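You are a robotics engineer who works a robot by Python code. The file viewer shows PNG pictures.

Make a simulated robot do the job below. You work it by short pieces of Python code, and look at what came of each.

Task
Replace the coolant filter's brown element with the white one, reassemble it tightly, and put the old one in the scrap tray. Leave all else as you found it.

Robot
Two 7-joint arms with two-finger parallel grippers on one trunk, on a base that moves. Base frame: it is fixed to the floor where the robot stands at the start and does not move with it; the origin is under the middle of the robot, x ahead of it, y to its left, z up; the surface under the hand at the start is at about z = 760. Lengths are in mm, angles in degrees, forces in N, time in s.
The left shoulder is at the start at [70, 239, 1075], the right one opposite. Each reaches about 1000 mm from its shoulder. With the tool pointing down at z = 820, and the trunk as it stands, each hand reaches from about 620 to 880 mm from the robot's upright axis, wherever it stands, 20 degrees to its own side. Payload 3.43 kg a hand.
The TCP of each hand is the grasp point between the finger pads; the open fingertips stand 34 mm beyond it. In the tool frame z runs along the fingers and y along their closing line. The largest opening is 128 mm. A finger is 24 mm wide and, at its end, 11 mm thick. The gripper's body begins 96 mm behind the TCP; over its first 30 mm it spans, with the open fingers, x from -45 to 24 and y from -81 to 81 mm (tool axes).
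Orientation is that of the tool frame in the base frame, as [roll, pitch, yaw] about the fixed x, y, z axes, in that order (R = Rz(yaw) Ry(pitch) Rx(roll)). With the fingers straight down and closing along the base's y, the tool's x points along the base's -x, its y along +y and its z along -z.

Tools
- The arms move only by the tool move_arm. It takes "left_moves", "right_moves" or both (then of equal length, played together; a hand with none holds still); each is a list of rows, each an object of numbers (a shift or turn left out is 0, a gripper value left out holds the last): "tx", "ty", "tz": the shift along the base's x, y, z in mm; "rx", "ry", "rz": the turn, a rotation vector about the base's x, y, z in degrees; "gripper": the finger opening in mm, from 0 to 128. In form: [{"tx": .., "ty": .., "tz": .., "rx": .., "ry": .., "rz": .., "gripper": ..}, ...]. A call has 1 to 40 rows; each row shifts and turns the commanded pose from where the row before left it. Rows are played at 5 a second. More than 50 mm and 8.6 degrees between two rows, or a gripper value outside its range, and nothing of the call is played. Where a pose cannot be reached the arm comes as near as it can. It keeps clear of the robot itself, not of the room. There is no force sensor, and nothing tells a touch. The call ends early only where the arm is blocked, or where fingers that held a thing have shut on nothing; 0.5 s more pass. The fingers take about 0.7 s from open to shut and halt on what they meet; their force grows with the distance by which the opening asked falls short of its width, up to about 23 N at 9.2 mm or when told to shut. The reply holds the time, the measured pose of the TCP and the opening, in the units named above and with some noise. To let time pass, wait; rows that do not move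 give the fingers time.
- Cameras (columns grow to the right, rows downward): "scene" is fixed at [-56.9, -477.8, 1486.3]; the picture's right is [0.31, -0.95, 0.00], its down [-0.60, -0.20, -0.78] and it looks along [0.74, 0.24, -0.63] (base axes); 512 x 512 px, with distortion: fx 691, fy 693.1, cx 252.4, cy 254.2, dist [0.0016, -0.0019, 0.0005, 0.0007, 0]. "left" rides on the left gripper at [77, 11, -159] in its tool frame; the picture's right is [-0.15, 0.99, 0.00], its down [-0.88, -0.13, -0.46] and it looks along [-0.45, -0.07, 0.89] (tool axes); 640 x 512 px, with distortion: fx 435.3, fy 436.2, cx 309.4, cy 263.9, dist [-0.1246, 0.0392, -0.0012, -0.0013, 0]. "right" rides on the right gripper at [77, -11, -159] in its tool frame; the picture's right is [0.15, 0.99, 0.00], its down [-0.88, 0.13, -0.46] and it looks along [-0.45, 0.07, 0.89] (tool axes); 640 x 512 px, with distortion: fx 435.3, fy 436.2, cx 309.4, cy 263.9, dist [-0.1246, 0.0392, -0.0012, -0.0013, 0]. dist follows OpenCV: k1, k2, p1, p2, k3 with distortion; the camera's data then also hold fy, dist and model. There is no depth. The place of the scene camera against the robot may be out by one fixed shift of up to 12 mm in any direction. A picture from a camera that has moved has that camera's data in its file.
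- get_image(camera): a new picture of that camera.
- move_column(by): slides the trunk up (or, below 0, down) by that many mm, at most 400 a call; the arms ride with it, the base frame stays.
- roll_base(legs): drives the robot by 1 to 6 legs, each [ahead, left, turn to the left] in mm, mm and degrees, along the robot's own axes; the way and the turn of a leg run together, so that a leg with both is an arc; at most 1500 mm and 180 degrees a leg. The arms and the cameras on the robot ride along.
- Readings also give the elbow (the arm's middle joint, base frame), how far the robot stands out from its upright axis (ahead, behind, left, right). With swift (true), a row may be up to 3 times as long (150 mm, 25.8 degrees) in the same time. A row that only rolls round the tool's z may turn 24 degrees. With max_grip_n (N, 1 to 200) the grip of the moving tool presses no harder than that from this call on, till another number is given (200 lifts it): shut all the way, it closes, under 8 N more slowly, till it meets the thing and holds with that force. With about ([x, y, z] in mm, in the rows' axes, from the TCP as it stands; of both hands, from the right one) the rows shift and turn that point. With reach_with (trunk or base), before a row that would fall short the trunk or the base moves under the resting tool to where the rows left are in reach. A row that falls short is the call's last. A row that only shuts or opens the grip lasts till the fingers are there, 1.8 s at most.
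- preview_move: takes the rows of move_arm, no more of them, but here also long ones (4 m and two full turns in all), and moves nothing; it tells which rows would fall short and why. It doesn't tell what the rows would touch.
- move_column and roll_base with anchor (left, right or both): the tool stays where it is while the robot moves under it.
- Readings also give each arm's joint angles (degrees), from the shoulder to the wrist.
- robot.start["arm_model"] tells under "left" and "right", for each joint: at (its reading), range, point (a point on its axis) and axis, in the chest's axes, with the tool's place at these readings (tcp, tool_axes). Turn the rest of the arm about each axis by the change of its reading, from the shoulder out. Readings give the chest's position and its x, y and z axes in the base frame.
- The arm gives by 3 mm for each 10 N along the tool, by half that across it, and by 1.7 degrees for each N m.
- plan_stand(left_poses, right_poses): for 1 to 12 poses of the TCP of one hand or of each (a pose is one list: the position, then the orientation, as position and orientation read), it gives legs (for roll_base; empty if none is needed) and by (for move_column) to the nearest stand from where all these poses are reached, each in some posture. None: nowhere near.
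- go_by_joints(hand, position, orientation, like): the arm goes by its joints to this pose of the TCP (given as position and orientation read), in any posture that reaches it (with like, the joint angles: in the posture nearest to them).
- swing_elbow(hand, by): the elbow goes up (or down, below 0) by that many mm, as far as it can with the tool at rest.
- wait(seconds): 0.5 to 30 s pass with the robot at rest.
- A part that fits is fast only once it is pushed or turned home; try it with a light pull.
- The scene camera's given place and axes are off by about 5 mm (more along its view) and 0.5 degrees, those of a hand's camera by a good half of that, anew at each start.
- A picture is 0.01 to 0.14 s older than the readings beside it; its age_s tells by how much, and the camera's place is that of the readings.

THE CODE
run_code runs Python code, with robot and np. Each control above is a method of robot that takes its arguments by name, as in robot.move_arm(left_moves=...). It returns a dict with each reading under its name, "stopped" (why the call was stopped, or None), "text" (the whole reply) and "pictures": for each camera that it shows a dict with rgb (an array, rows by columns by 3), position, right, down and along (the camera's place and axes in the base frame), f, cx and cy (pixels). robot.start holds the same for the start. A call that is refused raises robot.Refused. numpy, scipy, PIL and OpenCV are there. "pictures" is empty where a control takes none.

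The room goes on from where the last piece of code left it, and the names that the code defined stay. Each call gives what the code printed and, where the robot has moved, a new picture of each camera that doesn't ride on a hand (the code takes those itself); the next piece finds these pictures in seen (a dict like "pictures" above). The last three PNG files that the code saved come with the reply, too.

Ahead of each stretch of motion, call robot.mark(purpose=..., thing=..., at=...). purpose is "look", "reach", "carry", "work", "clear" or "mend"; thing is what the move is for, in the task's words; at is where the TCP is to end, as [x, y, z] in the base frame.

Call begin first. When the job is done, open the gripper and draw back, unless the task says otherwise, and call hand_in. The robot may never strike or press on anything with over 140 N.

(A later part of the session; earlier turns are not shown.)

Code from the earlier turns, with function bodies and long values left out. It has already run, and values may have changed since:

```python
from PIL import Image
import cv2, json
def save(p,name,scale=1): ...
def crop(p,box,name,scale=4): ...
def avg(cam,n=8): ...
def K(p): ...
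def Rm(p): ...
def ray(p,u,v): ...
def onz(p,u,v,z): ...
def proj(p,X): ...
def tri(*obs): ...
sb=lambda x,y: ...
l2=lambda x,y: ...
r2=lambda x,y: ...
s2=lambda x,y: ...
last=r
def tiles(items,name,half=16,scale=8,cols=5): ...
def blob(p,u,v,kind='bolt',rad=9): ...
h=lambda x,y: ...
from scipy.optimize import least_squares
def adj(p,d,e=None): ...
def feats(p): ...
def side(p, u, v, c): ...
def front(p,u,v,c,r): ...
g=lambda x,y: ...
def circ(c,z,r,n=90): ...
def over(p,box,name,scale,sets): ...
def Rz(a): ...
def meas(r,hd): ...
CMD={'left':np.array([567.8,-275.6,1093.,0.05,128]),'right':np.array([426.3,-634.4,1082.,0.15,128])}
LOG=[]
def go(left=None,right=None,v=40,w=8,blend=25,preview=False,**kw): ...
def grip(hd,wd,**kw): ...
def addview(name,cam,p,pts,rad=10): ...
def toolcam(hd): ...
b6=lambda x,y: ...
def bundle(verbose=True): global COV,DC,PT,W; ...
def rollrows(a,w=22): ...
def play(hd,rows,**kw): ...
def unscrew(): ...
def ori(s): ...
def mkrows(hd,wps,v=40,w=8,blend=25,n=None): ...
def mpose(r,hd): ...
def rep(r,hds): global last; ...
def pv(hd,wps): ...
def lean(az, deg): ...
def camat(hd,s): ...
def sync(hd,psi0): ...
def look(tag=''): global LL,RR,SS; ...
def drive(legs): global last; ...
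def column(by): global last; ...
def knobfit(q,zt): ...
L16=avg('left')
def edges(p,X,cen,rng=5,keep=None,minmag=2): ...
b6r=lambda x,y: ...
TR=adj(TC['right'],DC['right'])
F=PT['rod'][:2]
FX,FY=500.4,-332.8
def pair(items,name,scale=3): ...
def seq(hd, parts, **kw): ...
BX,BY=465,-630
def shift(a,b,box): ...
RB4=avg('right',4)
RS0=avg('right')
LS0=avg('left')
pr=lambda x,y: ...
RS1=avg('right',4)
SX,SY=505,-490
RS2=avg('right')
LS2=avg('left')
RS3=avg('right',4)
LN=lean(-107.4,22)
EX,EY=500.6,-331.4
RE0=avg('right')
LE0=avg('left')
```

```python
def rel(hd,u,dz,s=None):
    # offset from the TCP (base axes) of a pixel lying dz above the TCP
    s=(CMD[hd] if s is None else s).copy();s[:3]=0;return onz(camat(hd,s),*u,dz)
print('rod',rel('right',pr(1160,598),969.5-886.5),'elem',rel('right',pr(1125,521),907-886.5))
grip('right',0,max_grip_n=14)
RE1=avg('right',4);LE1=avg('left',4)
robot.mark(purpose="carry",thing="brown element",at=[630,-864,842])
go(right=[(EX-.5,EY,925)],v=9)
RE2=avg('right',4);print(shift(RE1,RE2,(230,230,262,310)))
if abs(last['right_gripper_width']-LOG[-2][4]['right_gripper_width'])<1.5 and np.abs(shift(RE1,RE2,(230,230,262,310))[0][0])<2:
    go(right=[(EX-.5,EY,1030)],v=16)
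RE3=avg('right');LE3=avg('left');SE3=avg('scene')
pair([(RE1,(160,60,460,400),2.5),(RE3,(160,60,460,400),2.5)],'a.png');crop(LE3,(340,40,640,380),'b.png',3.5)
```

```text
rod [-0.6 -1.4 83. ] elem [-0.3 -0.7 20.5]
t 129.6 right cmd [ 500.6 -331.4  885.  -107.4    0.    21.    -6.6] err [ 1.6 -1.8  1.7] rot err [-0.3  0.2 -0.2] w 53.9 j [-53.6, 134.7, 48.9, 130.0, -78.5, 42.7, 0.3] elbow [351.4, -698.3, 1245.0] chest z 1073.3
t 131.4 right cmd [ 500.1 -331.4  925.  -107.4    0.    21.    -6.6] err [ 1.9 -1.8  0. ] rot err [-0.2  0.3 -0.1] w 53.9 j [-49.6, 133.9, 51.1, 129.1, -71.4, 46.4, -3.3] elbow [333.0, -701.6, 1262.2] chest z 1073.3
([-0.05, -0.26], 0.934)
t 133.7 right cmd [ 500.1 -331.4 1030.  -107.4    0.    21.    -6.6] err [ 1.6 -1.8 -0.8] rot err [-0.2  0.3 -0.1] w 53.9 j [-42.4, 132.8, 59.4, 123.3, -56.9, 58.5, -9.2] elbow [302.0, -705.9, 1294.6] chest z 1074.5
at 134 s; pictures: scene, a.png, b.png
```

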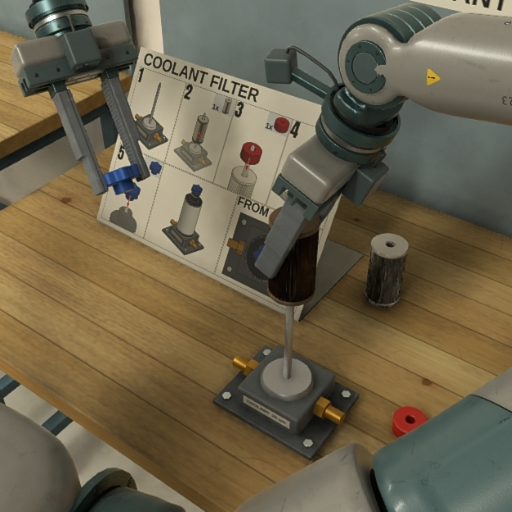

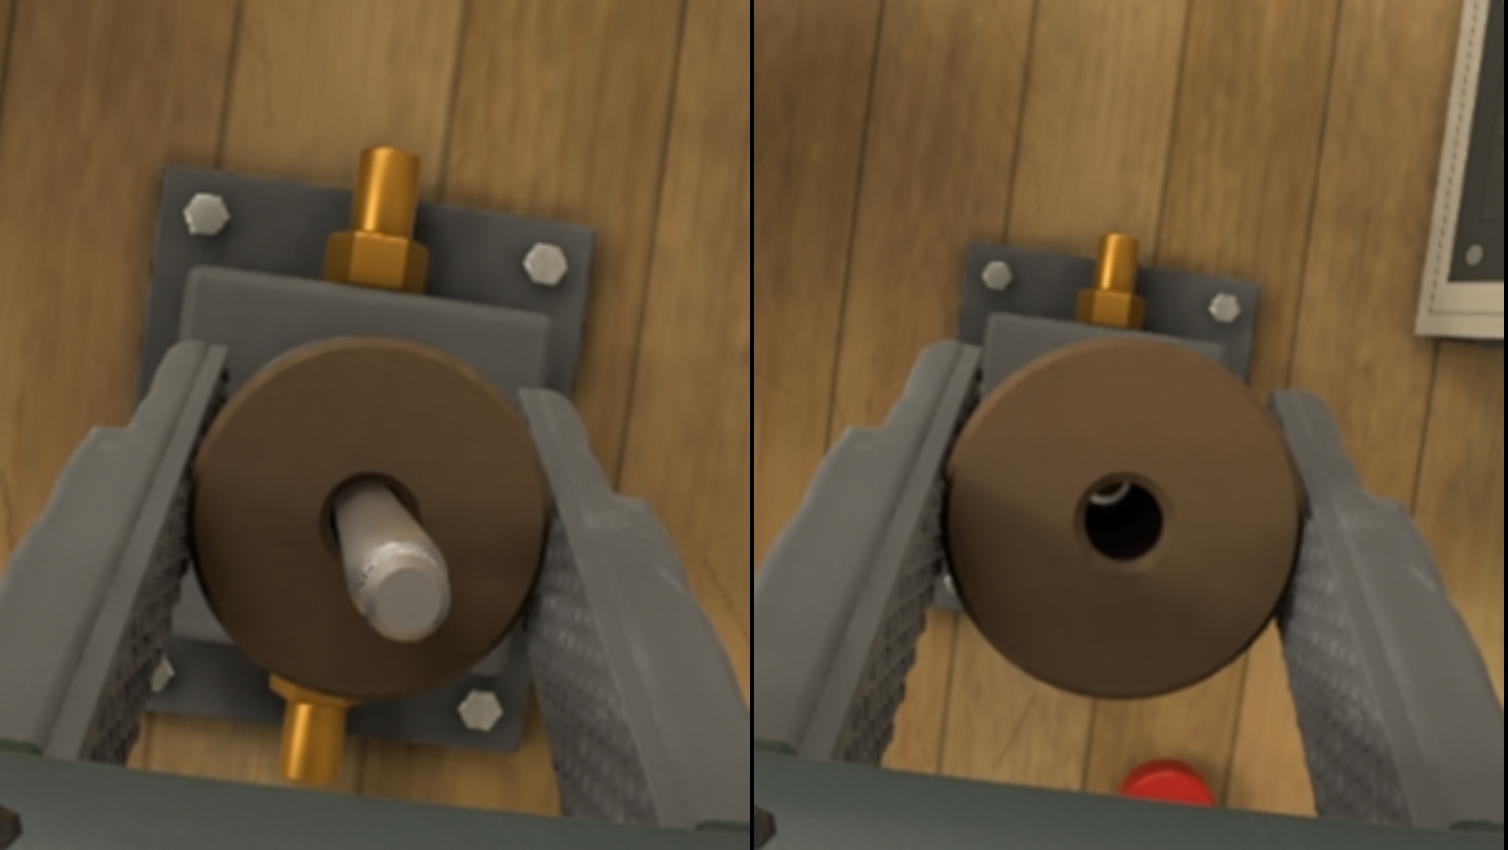

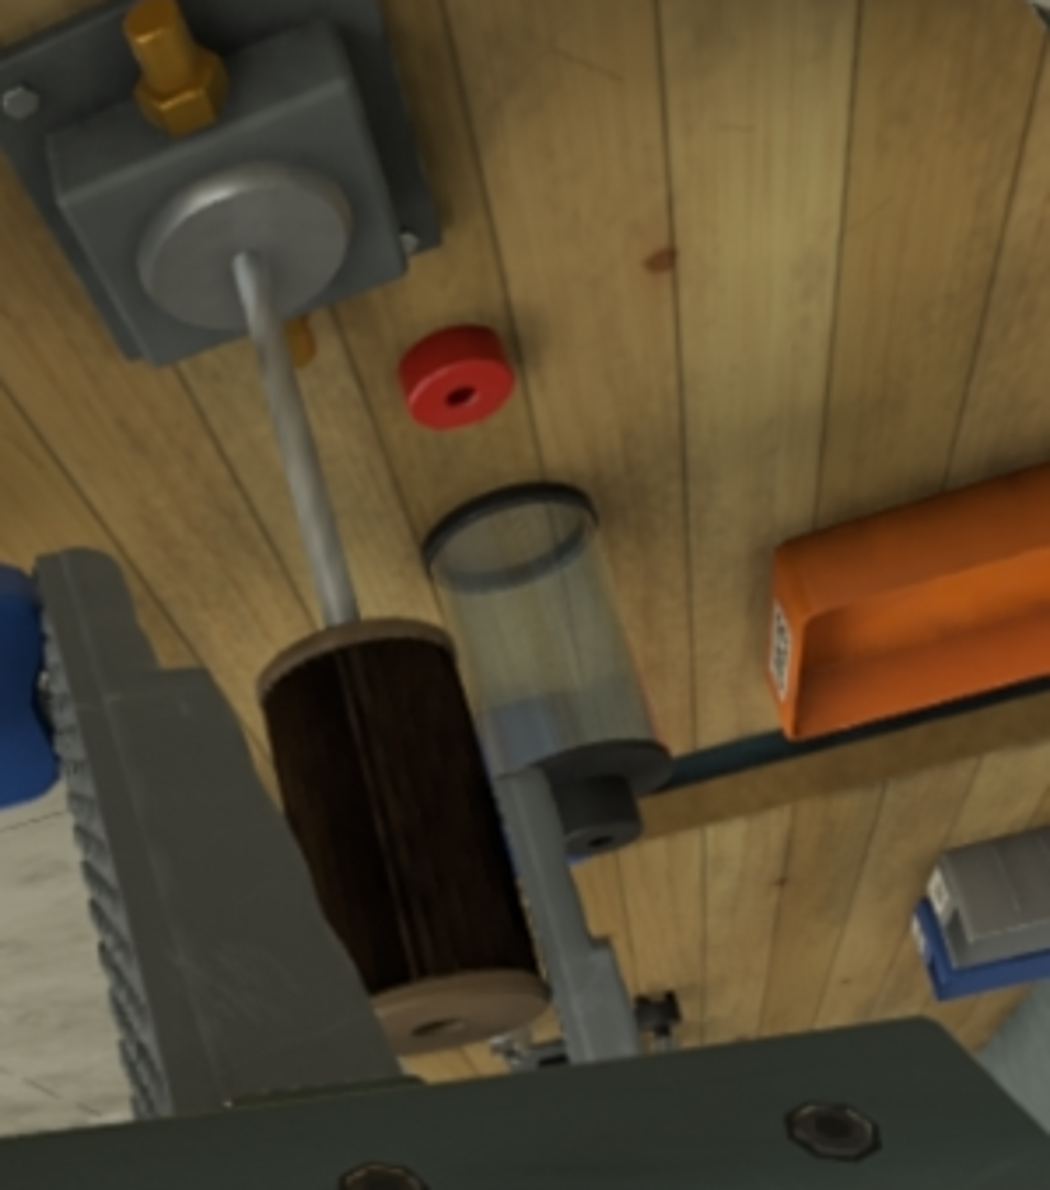

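```python
TX,TY=625,-855
L2N=lean(-125,22)
seq('right',[([(EX-.5,EY,1064)],dict(v=12)),([(EX,EY,1085),(TX-20,TY+90,1050,-122,None,*lean(-122,22)),(TX,TY,930,-125,None,*L2N),(TX,TY,854)],dict(v=40,blend=[10,120,30])),([(TX,TY,841.5)],dict(v=7))])
RT=avg('right');LT=avg('left');save(RT,'right.png',1.5);crop(LT,(440,120,640,340),'b.png',4)
```

```text
t 140.0 right cmd [ 625.  -855.   841.5 -125.     0.    18.   -12.6] err [ 3.1 -2.5 -0.2] rot err [-0.1  0.3  0.2] w 53.9 j [-61.2, 118.1, 28.8, 53.1, -33.9, 68.2, -85.0] elbow [282.8, -781.8, 1156.6] chest z 1073.9
at 140 s; pictures: scene, right.png, b.png
```

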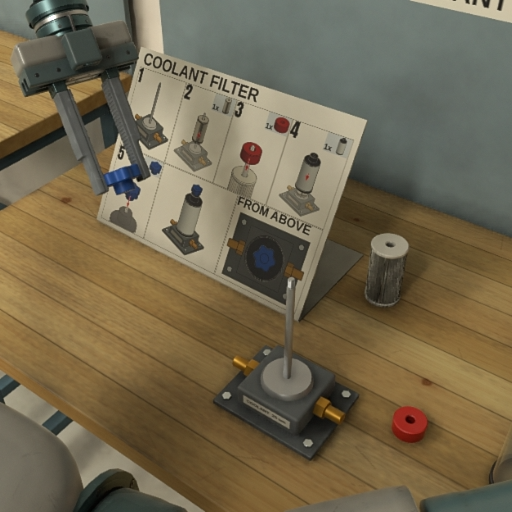

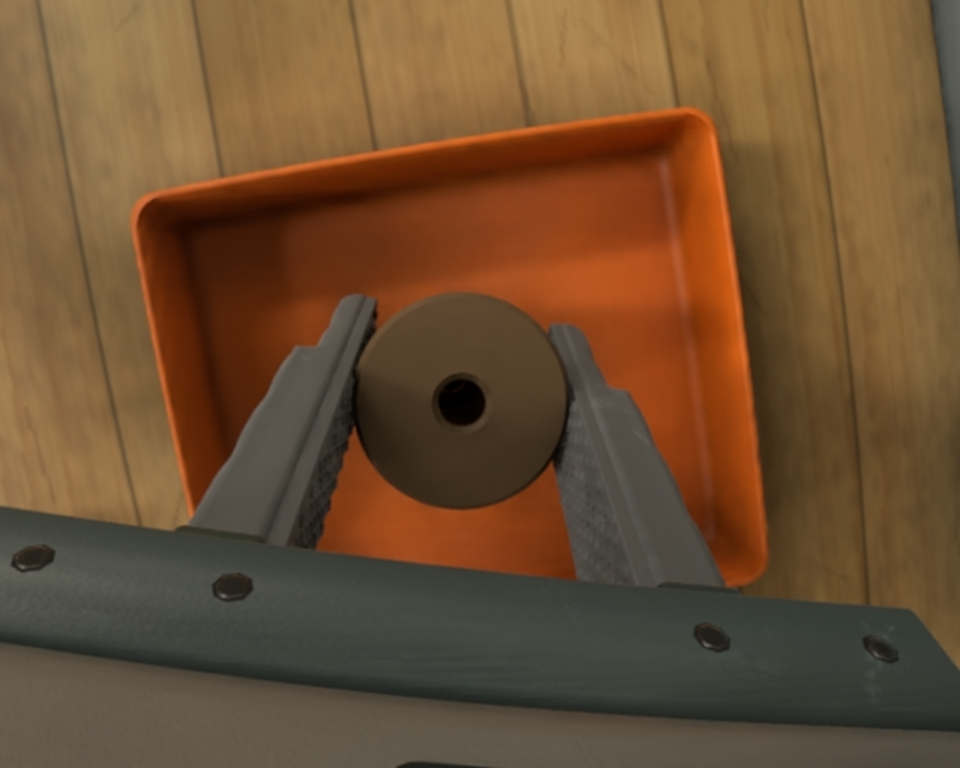

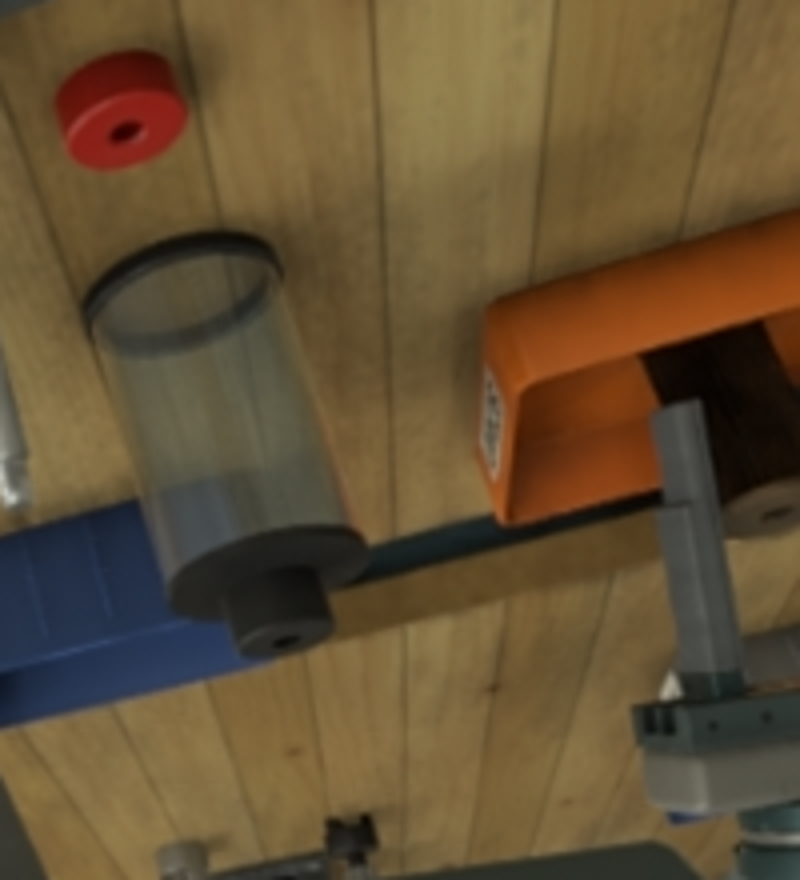

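```python
robot.mark(purpose="clear",thing="brown element",at=[TX,TY,930])
grip('right',84)
WX,WY=737.6,-414.6
robot.mark(purpose="reach",thing="white element",at=[WX,WY,840])
go(right=[(TX,TY,945),(WX-15,WY-50,945,-107.4,84,*LN),(WX-2,WY-7,900,-107.4,84,*LN)],v=40,blend=[45,35])
RW0=avg('right');save(RW0,'right.png',2)
```

```text
t 140.6 right cmd [ 625.  -855.   841.5 -125.    84.    18.   -12.6] err [ 2.3 -2.2  1. ] rot err [-0.   0.3  0.2] w 83.7 j [-61.1, 118.0, 28.7, 53.3, -33.9, 68.2, -84.9] elbow [281.3, -781.5, 1156.0] chest z 1073.9
t 144.8 right cmd [ 735.6 -421.6  900.  -107.4   84.    21.    -6.6] err [ 1.5  0.6 -0.6] rot err [0.1 0.2 0.1] w 83.7 j [-60.2, 146.3, 41.4, 79.3, -38.4, 52.7, -54.4] elbow [411.1, -631.7, 1236.1] chest z 1074.5
at 145 s; pictures: scene, right.png
```

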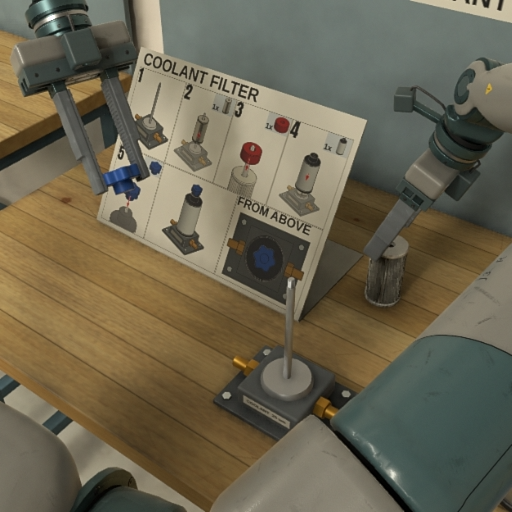

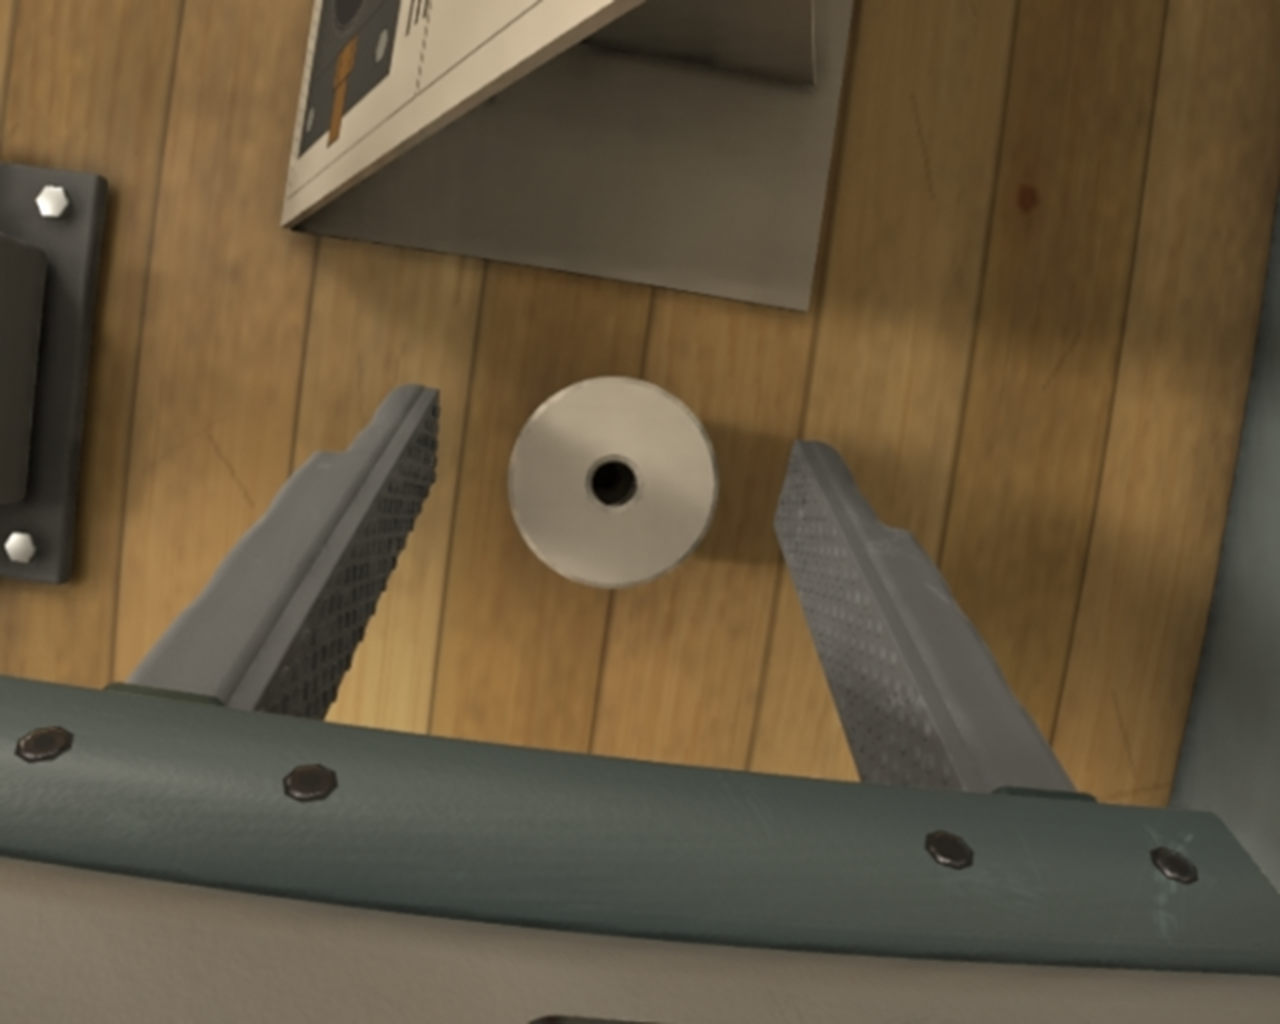

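```python
def fitc(hd,img,c0,dz,r,rng=5,keep=None,s=None):
    s=(CMD[hd] if s is None else s).copy();s[:3]=0;q=dict(camat(hd,s),rgb=img['rgb']);c=np.array(c0[:2],float)
    for k in range(2):
        E=edges(q,circ(c,dz,r,72),None,rng if k==0 else 2.5,keep);X=np.array([onz(q,*u,dz)[:2] for u in E])
        o=least_squares(lambda x:np.linalg.norm(X-x[:2],axis=1)-x[2],[*c,r],loss='cauchy',f_scale=.2);c=o.x[:2];r=o.x[2]
    return np.round(o.x,2).tolist(),len(E),round(float(np.median(np.abs(o.fun))),2)
c0=rel('right',h(613,481),-39.5);fw=fitc('right',RW0,c0,-39.5,27.3);fb=fitc('right',RE0,[0,0],20.5,27.3);print(c0,fw,fb,fitc('right',RE3,[0,0],20.5,27.3))
x,y=CMD['right'][:2]+fw[0][:2]-np.array(fb[0][:2])
go(right=[(x,y,872,None,80),(x,y,840.5,None,74)],v=20)
RW1=avg('right',4);print(fitc('right',RW1,[0,0],20.5,27.3))
grip('right',0,max_grip_n=18)
RW2=avg('right');print(fitc('right',RW2,[0,0],20.5,27.3))
pair([(RW1,(160,60,460,400),2.5),(RW2,(160,60,460,400),2.5)],'a.png')
```

```text
[  3.2   7.  -39.5] ([2.96, 6.81, 26.03], 72, 0.14) ([-0.3, -0.76, 26.74], 72, 0.09) ([-0.4, -0.66, 26.74], 72, 0.07)
t 146.4 right cmd [ 738.9 -414.   840.5 -107.4   74.    21.    -6.6] err [-0.8 -2.3  1.5] rot err [-0.2 -0.2  0.1] w 74.0 j [-65.7, 146.5, 42.0, 79.9, -41.7, 47.5, -53.7] elbow [429.8, -630.1, 1202.3] chest z 1073.3
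([0.81, 0.6, 25.85], 67, 0.13)
t 147.7 right cmd [ 738.9 -414.   840.5 -107.4    0.    21.    -6.6] err [-0.7 -2.5  1.2] rot err [-0.2 -0.1  0. ] w 51.9 j [-65.8, 146.5, 42.2, 79.7, -41.5, 47.9, -53.8] elbow [427.3, -628.9, 1202.5] chest z 1073.2
([-0.28, 0.58, 26.16], 71, 0.06)
at 148 s; pictures: scene, a.png
```

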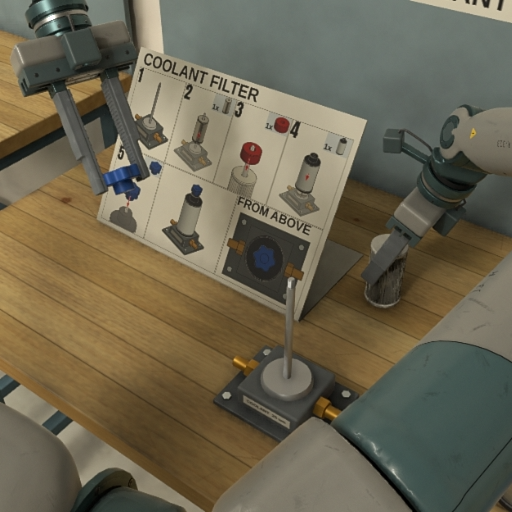

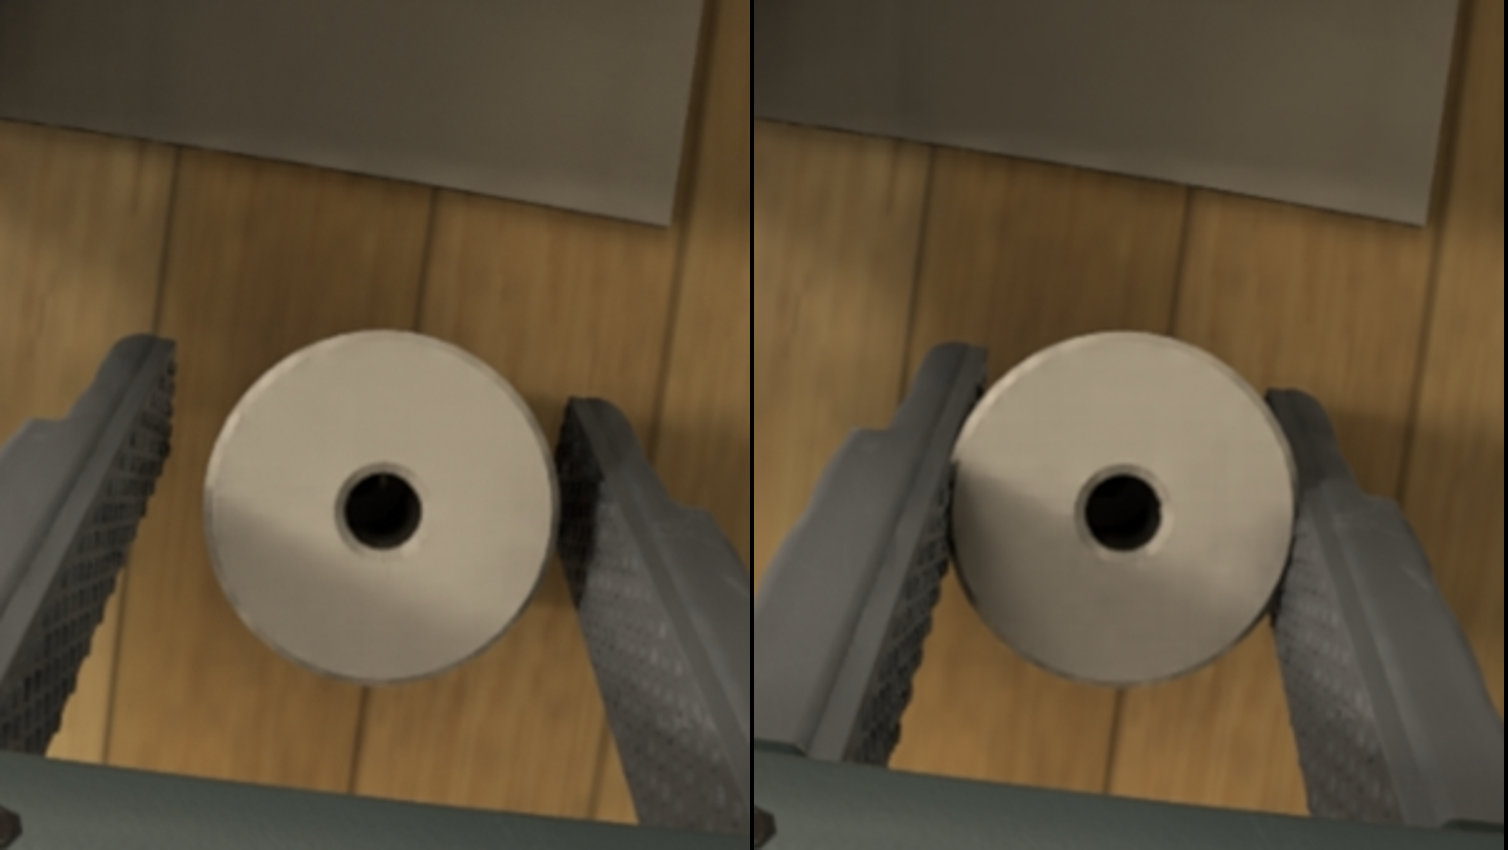

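```python
robot.mark(purpose="carry",thing="white element",at=[500,-332.6,886])
go(right=[(x-6,y-10,960),(640,-392,1085),(500,-332.6,1085),(500,-332.6,1056)],v=36,blend=[70,60,20])
RW3=avg('right');LW3=avg('left');SW3=avg('scene');print(fitc('right',RW3,[0,0],20.5,26.3))
pair([(RE3,(220,130,390,350),4.5),(RW3,(220,130,390,350),4.5)],'a.png')
zb=last['right_position'][2]-80.5
sets=[circ(F,zb,27.3),circ(F,zb+100,27.3),circ(F,969.5,3),circ(F,807,5),circ(F,801,35)]
def overim(p,box,scale,sets):
    over(p,box,'/tmp/o.jpg',scale,sets);return np.array(Image.open('/tmp/o.jpg'))
def two(L,S,sets,name='b.png',lb=(380,180,520,360),sbx=(230,190,360,340)):
    def oi(p,box,scale):
        im=np.array(Image.fromarray(p['rgb']).crop(box).resize((int((box[2]-box[0])*scale),int((box[3]-box[1])*scale)),Image.BICUBIC))
        cols=[(255,0,0),(0,255,0),(255,255,0),(0,255,255),(255,0,255)]
        for i,X in enumerate(sets):
            for u,v in proj(p,X): cv2.circle(im,(int((u+.5-box[0])*scale),int((v+.5-box[1])*scale)),1,cols[i%5],-1)
        return im
    ims=[oi(dict(W['L16'],rgb=L['rgb']),lb,5.5),oi(dict(W['S'],rgb=S['rgb']),sbx,6.6)]
    H=max(i.shape[0] for i in ims);Image.fromarray(np.hstack([np.pad(i,((0,H-i.shape[0]),(0,4),(0,0))) for i in ims])).save(name)
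two(LW3,SW3,sets)
two(LE3,SE3,[circ(F,949.6,27.3),circ(F,1049.6,27.3)],'c.png')
print(shift(L16,LW3,(330,10,450,70)),shift(L16,LE3,(330,10,450,70)))
```

```text
t 150.9 right cmd [ 500.  -332.6 1056.  -107.4    0.    21.    -6.6] err [ 1.9 -3.1 -0.5] rot err [-0.1 -0.1  0.1] w 51.9 j [-29.3, 138.7, 44.8, 121.5, -44.5, 52.0, -20.2] elbow [266.1, -673.9, 1360.0] chest z 1073.3
([-0.34, 1.23, 25.68], 72, 0.13)
([-0.11, 0.74], 0.995) ([0.01, 0.49], 0.983)
at 151 s; pictures: scene, a.png, b.png, c.png
```

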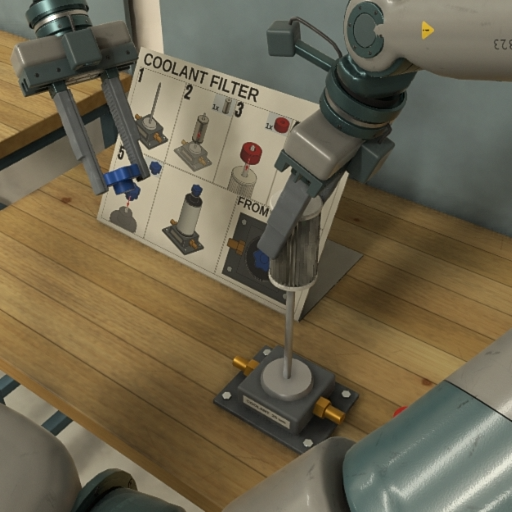

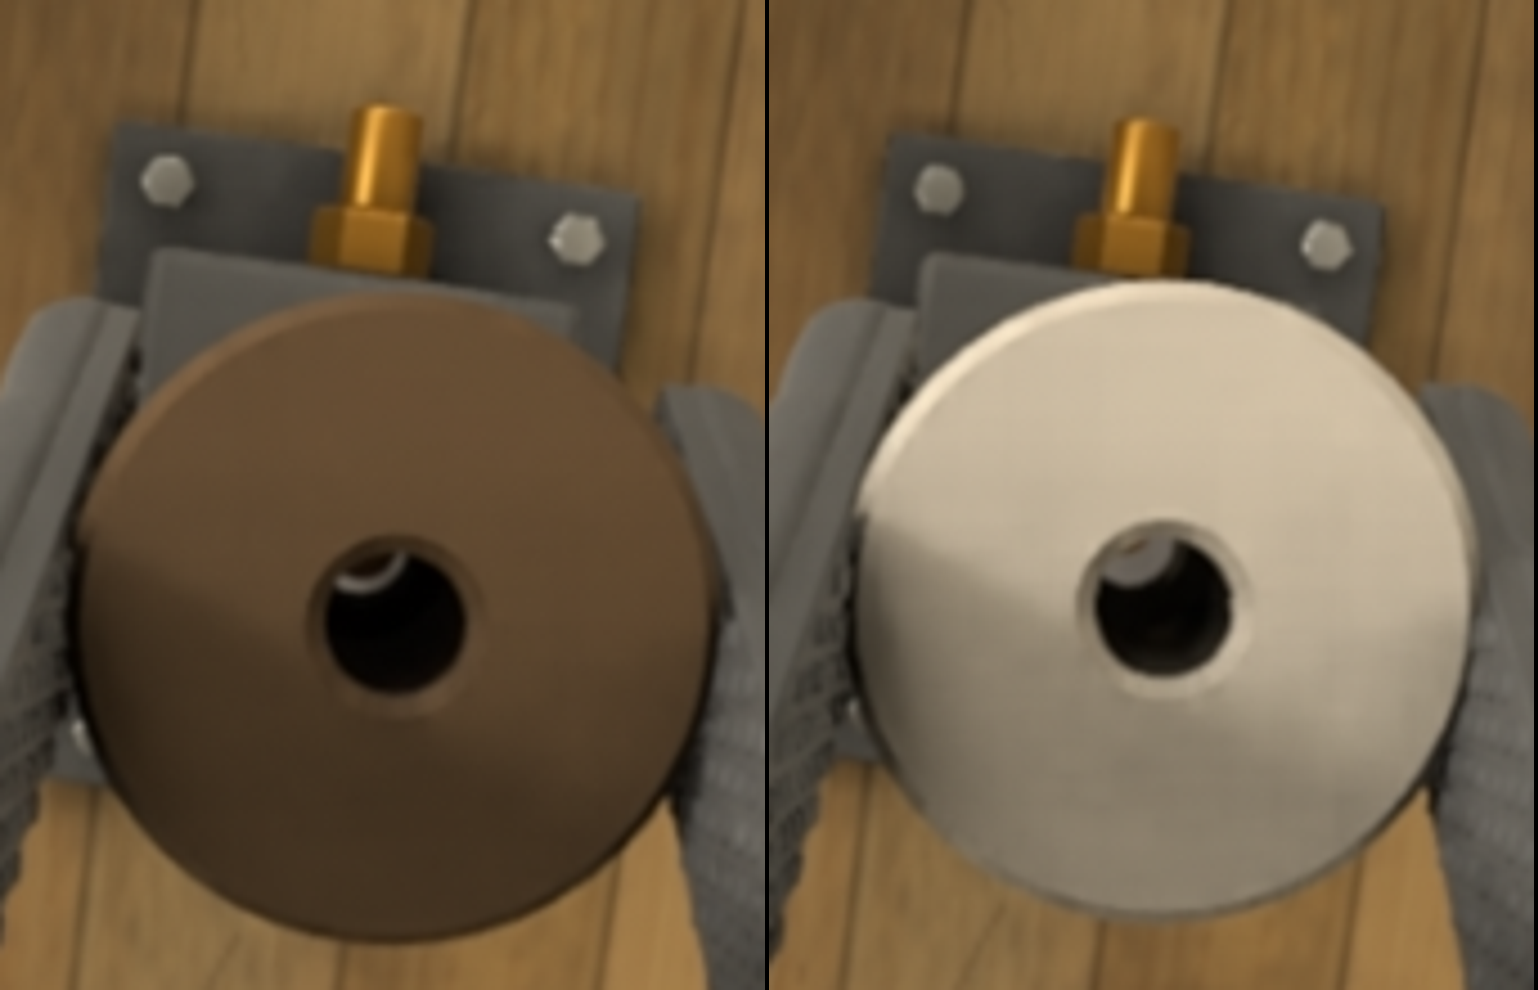

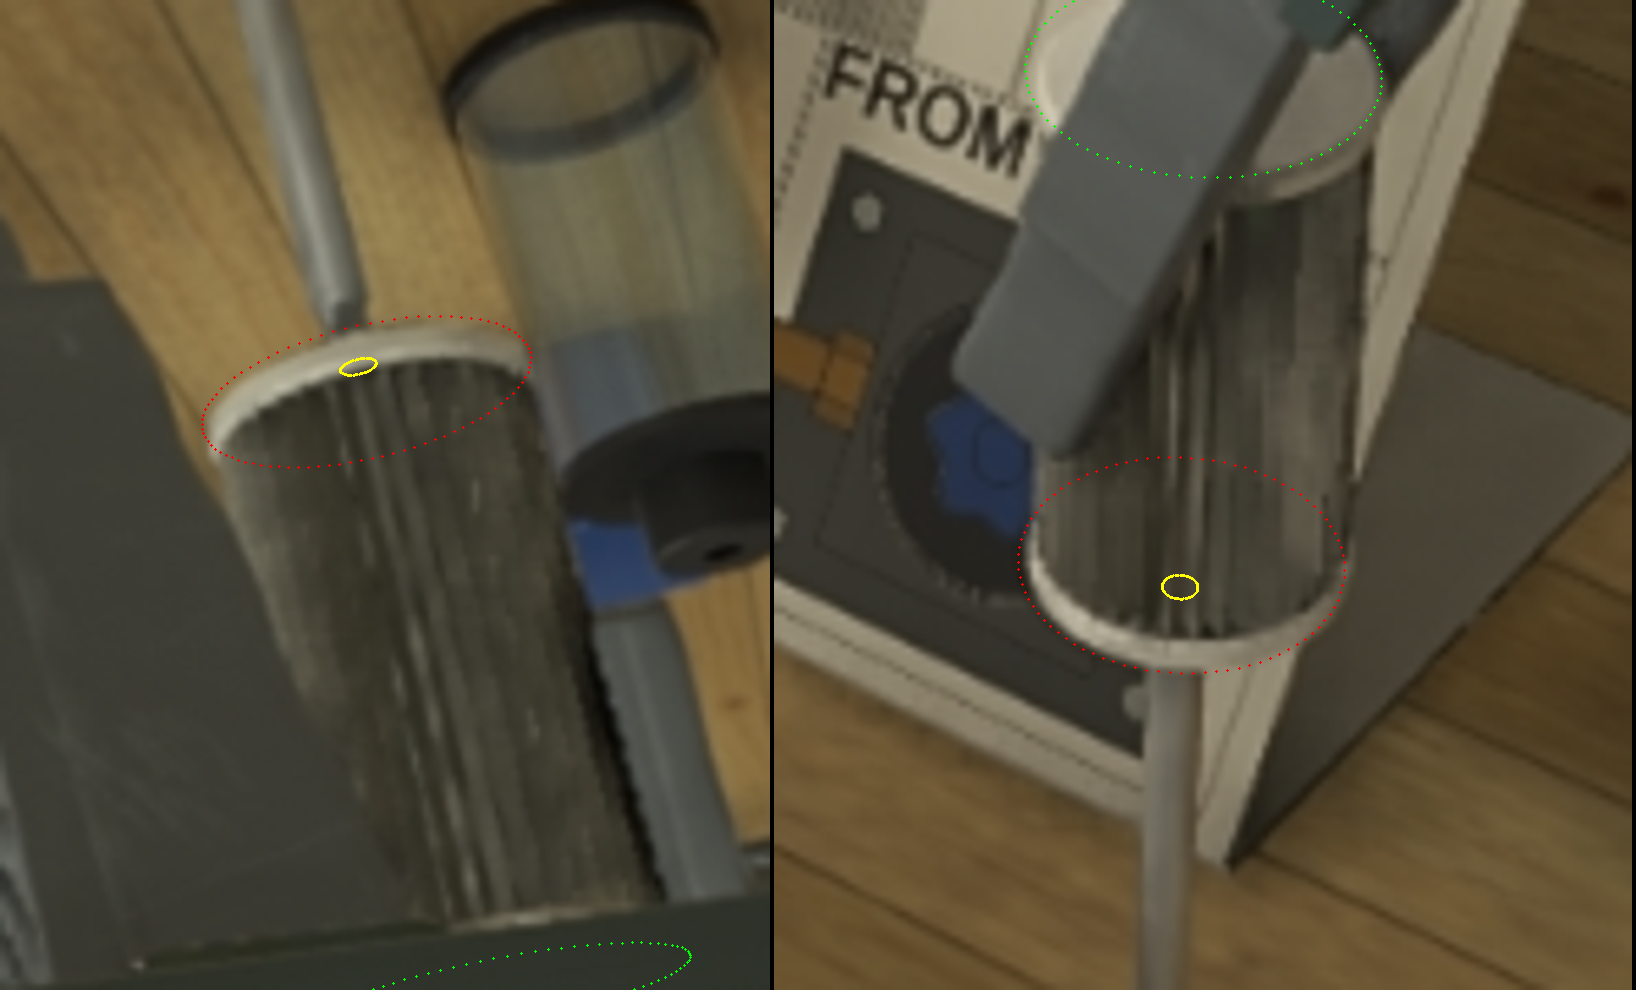

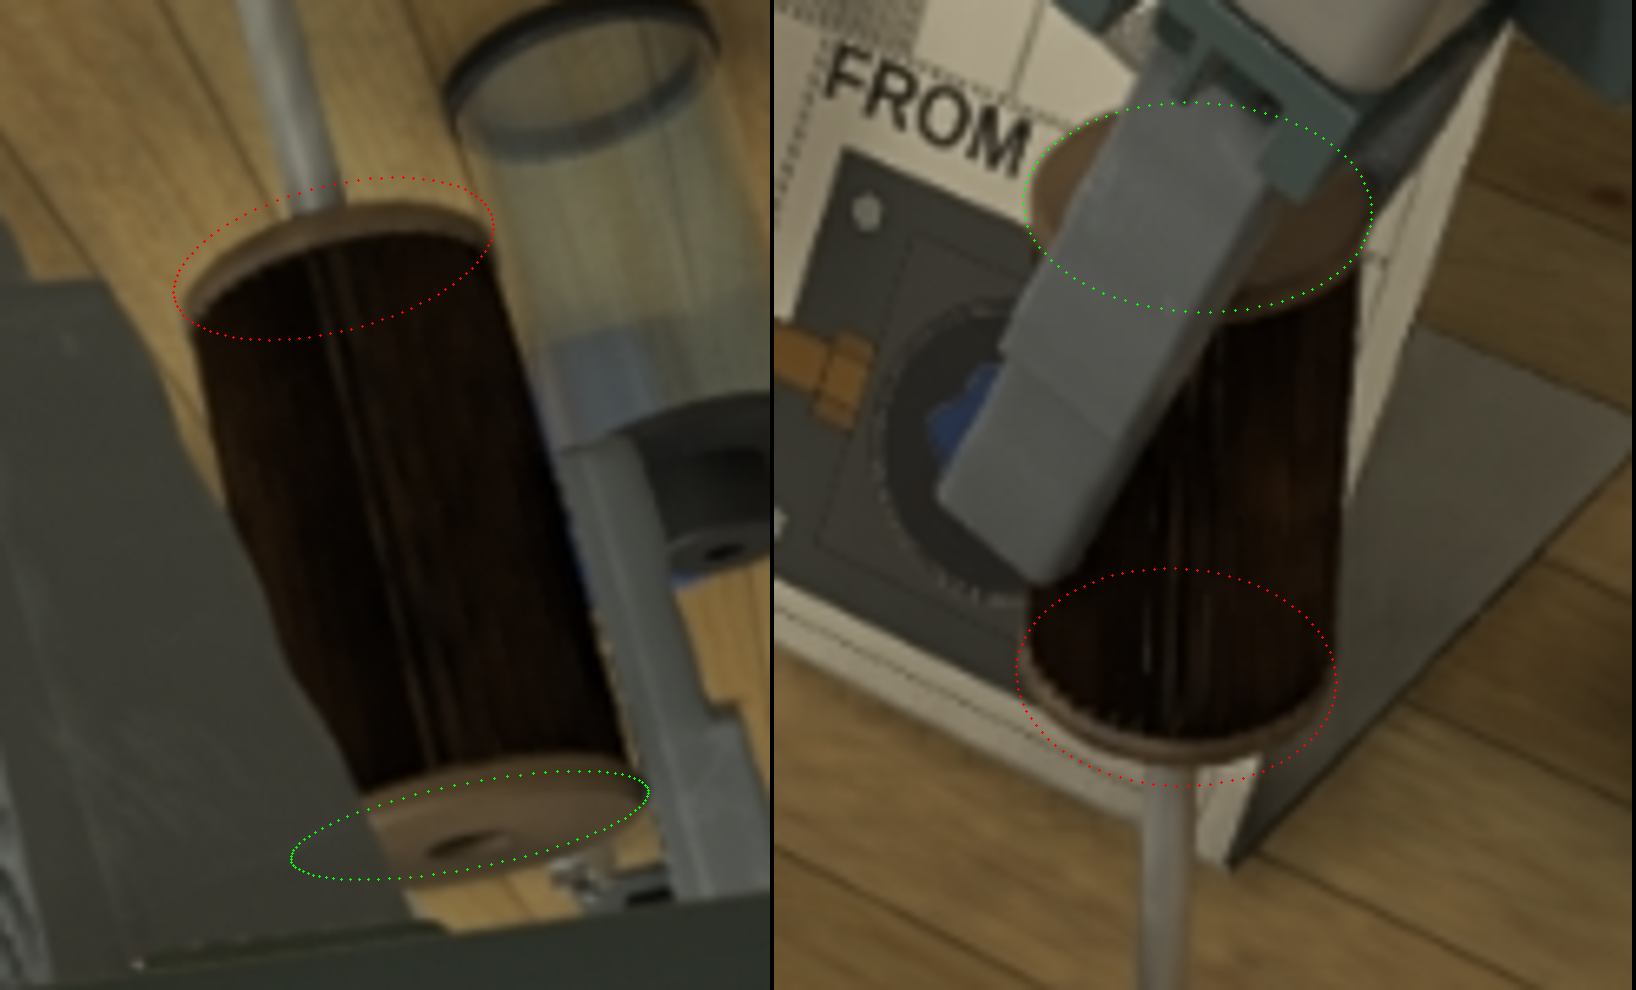

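```python
go(right=[(500,-332.6,1028)],v=6)
ez=last['right_position'][2]-CMD['right'][2];q=avg('right',3);fw=fitc('right',q,[0,0],20.5,26.3);print(fw)
if ez<3 and abs(fw[0][2]-25.7)<.5:
    seq('right',[([(500,-332.8,898)],dict(v=15)),([(500,-332.8,886)],dict(v=6))])
RW4=avg('right');LW4=avg('left');SW4=avg('scene');print(fitc('right',RW4,[0,0],20.5,26.3))
pair([(RE1,(160,60,460,400),2.5),(RW4,(160,60,460,400),2.5)],'a.png')
LOWB=dict(lb=(350,60,500,260),sbx=(230,260,350,420))
two(LW4,SW4,[circ(F,907,27.3),circ(F,807,27.3)],**LOWB)
```

```text
t 152.6 right cmd [ 500.  -332.6 1028.  -107.4    0.    21.    -6.6] err [ 0.3 -2.  -0.2] rot err [-0.2 -0.1  0. ] w 51.9 j [-33.4, 137.4, 46.4, 123.8, -50.2, 50.2, -16.2] elbow [280.8, -685.0, 1338.6] chest z 1074.5
([-0.31, 1.24, 25.69], 72, 0.12)
t 155.8 right cmd [ 500.  -332.8  886.  -107.4    0.    21.    -6.6] err [ 0.8 -2.4  4.3] rot err [-0.2 -0.1  0. ] w 51.9 j [-45.9, 139.9, 38.1, 130.1, -73.0, 33.8, -4.3] elbow [341.8, -673.2, 1295.7] chest z 1074.4
([-0.29, 0.58, 26.19], 71, 0.08)
at 156 s; pictures: scene, a.png, b.png
```

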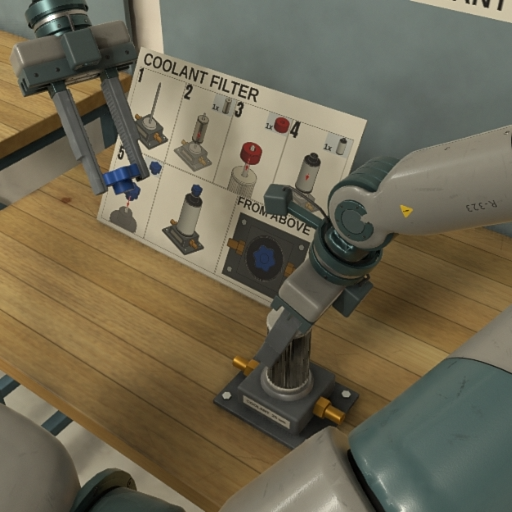

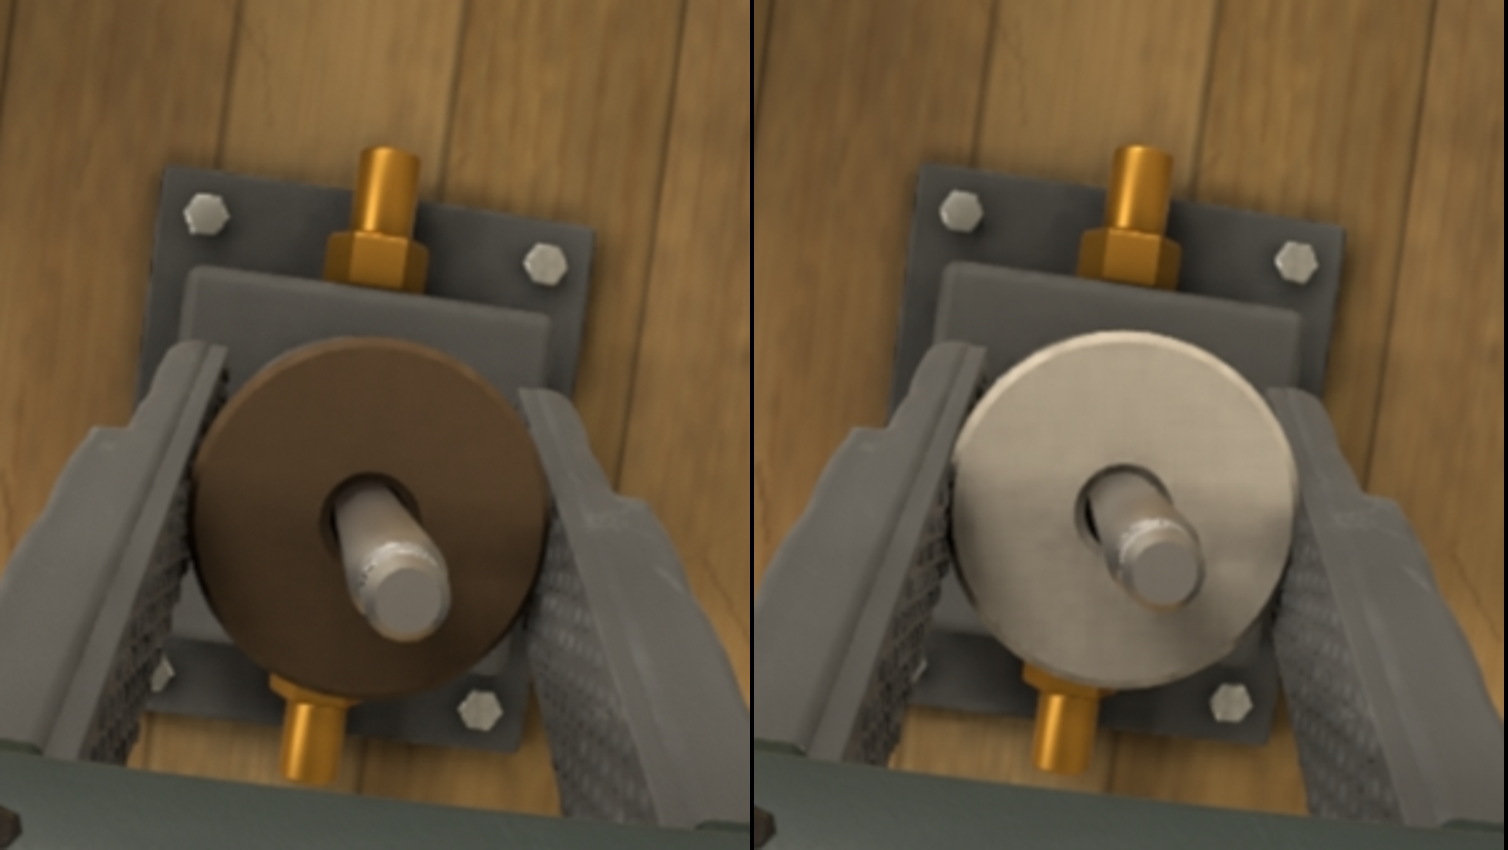

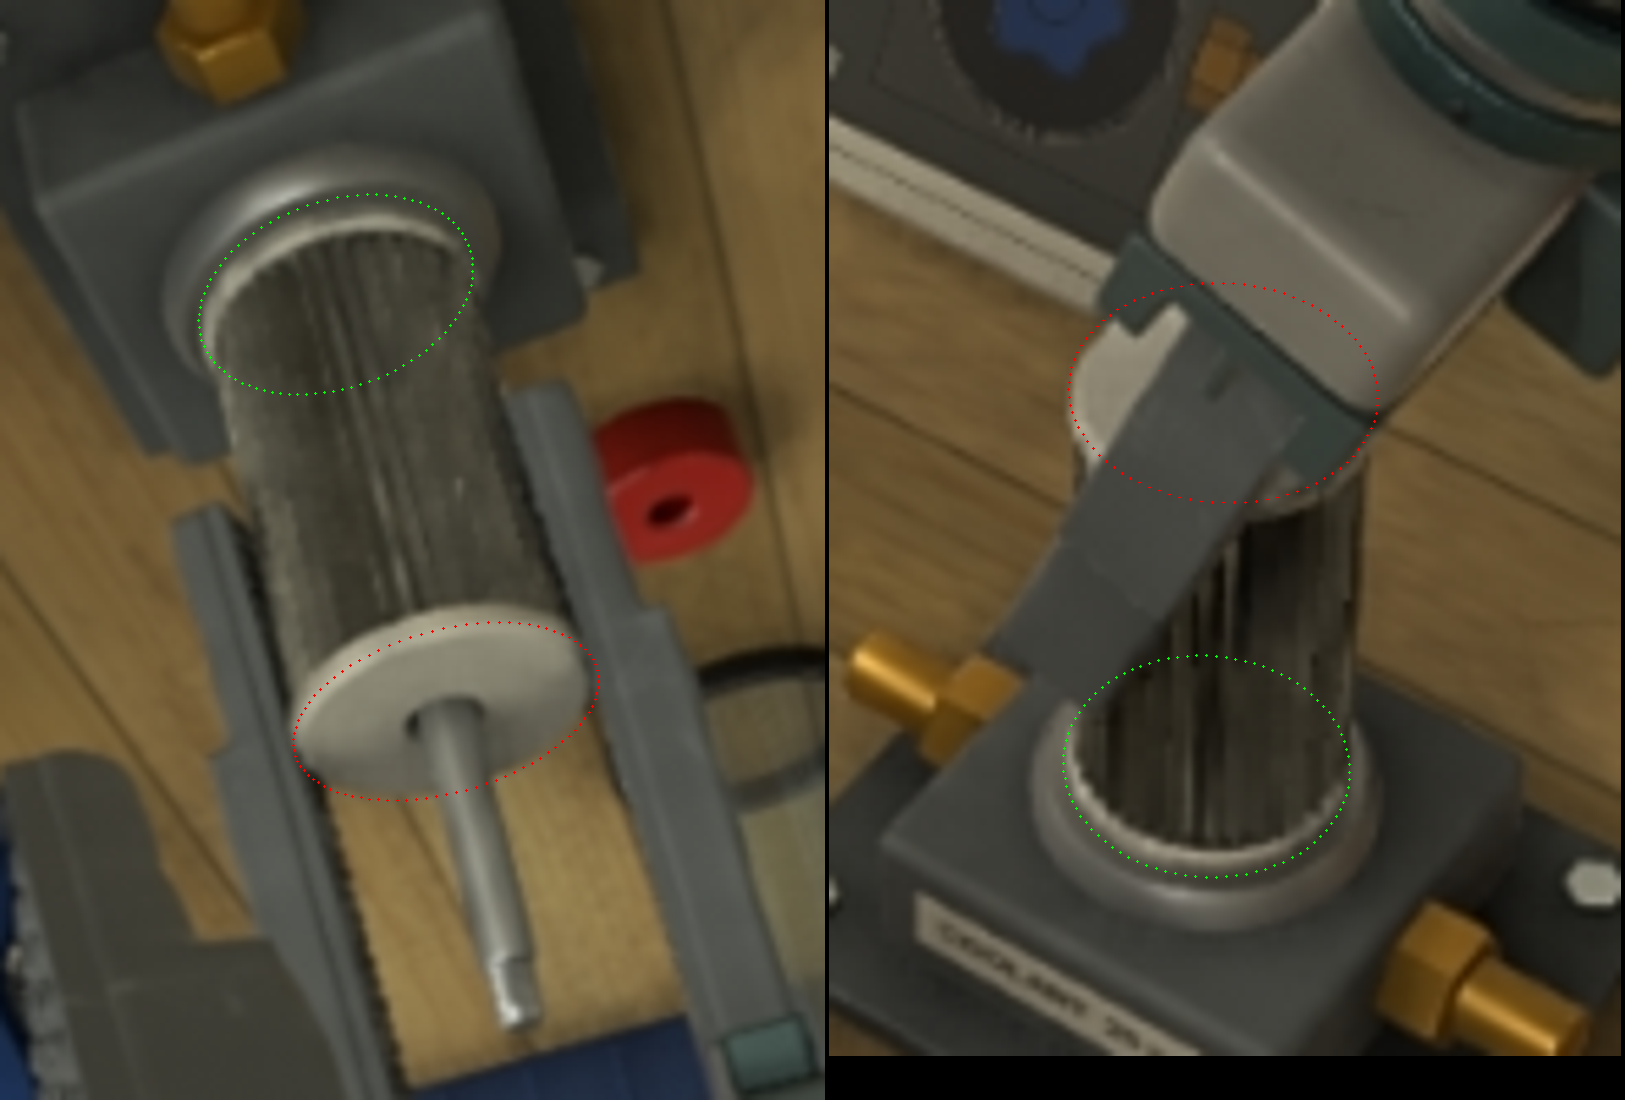

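```python
robot.mark(purpose="clear",thing="white element",at=[483,-388,905])
play('right',[dict(tz=2.5,gripper=84),dict()])
robot.mark(purpose="reach",thing="red spacer of the coolant filter",at=[505.4,-488.6,797])
go(right=[(483,-388,905,None,84,*lean(-107.4,19)),(505.4,-488.6,885,None,72,0,0),(505.4,-488.6,797,None,62)],v=32,blend=[30,45])
RS4=avg('right',4);f4=fitc('right',RS4,[0,0],-18.5,20.5);print(f4,fitc('right',RS1,[0,0],-18.5,20.5))
if np.hypot(*f4[0][:2])<5:
    grip('right',0,max_grip_n=14)
    RS5=avg('right',4);f5=fitc('right',RS5,[0,0],-18.5,20.5);print(f5)
    pair([(RS2,(160,60,460,400),2.5),(RS5,(160,60,460,400),2.5)],'a.png')
LW5=avg('left');SW5=avg('scene');two(LW5,SW5,[circ(F,907,27.3),circ(F,807,27.3)],**LOWB)
```

```text
t 156.6 right cmd [ 500.  -332.8  888.5 -107.4   84.    21.    -6.6] err [ 0.8 -2.9  1.8] rot err [0.  0.1 0.1] w 84.1 j [-46.0, 139.7, 38.1, 130.1, -72.7, 33.9, -4.6] elbow [341.8, -672.8, 1294.0] chest z 1074.3
t 159.0 right cmd [ 505.4 -488.6  797.  -107.4   62.     0.     0. ] err [ 0.1 -0.2  0.4] rot err [-0.2  0.4  0.2] w 61.8 j [-50.3, 137.7, 25.8, 123.0, -80.6, 47.3, -12.6] elbow [349.8, -688.2, 1262.2] chest z 1074.9
([0.44, -0.41, 20.62], 72, 0.11) ([0.01, 0.34, 19.94], 72, 0.18)
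t 159.9 right cmd [ 505.4 -488.6  797.  -107.4    0.     0.     0. ] err [ 0.4 -0.1  0.3] rot err [-0.1  0.3  0.2] w 41.7 j [-50.3, 137.6, 25.8, 122.9, -80.6, 47.2, -12.7] elbow [350.7, -689.4, 1262.4] chest z 1074.9
([-0.35, -0.49, 20.75], 72, 0.06)
at 160 s; pictures: scene, a.png, b.png
```

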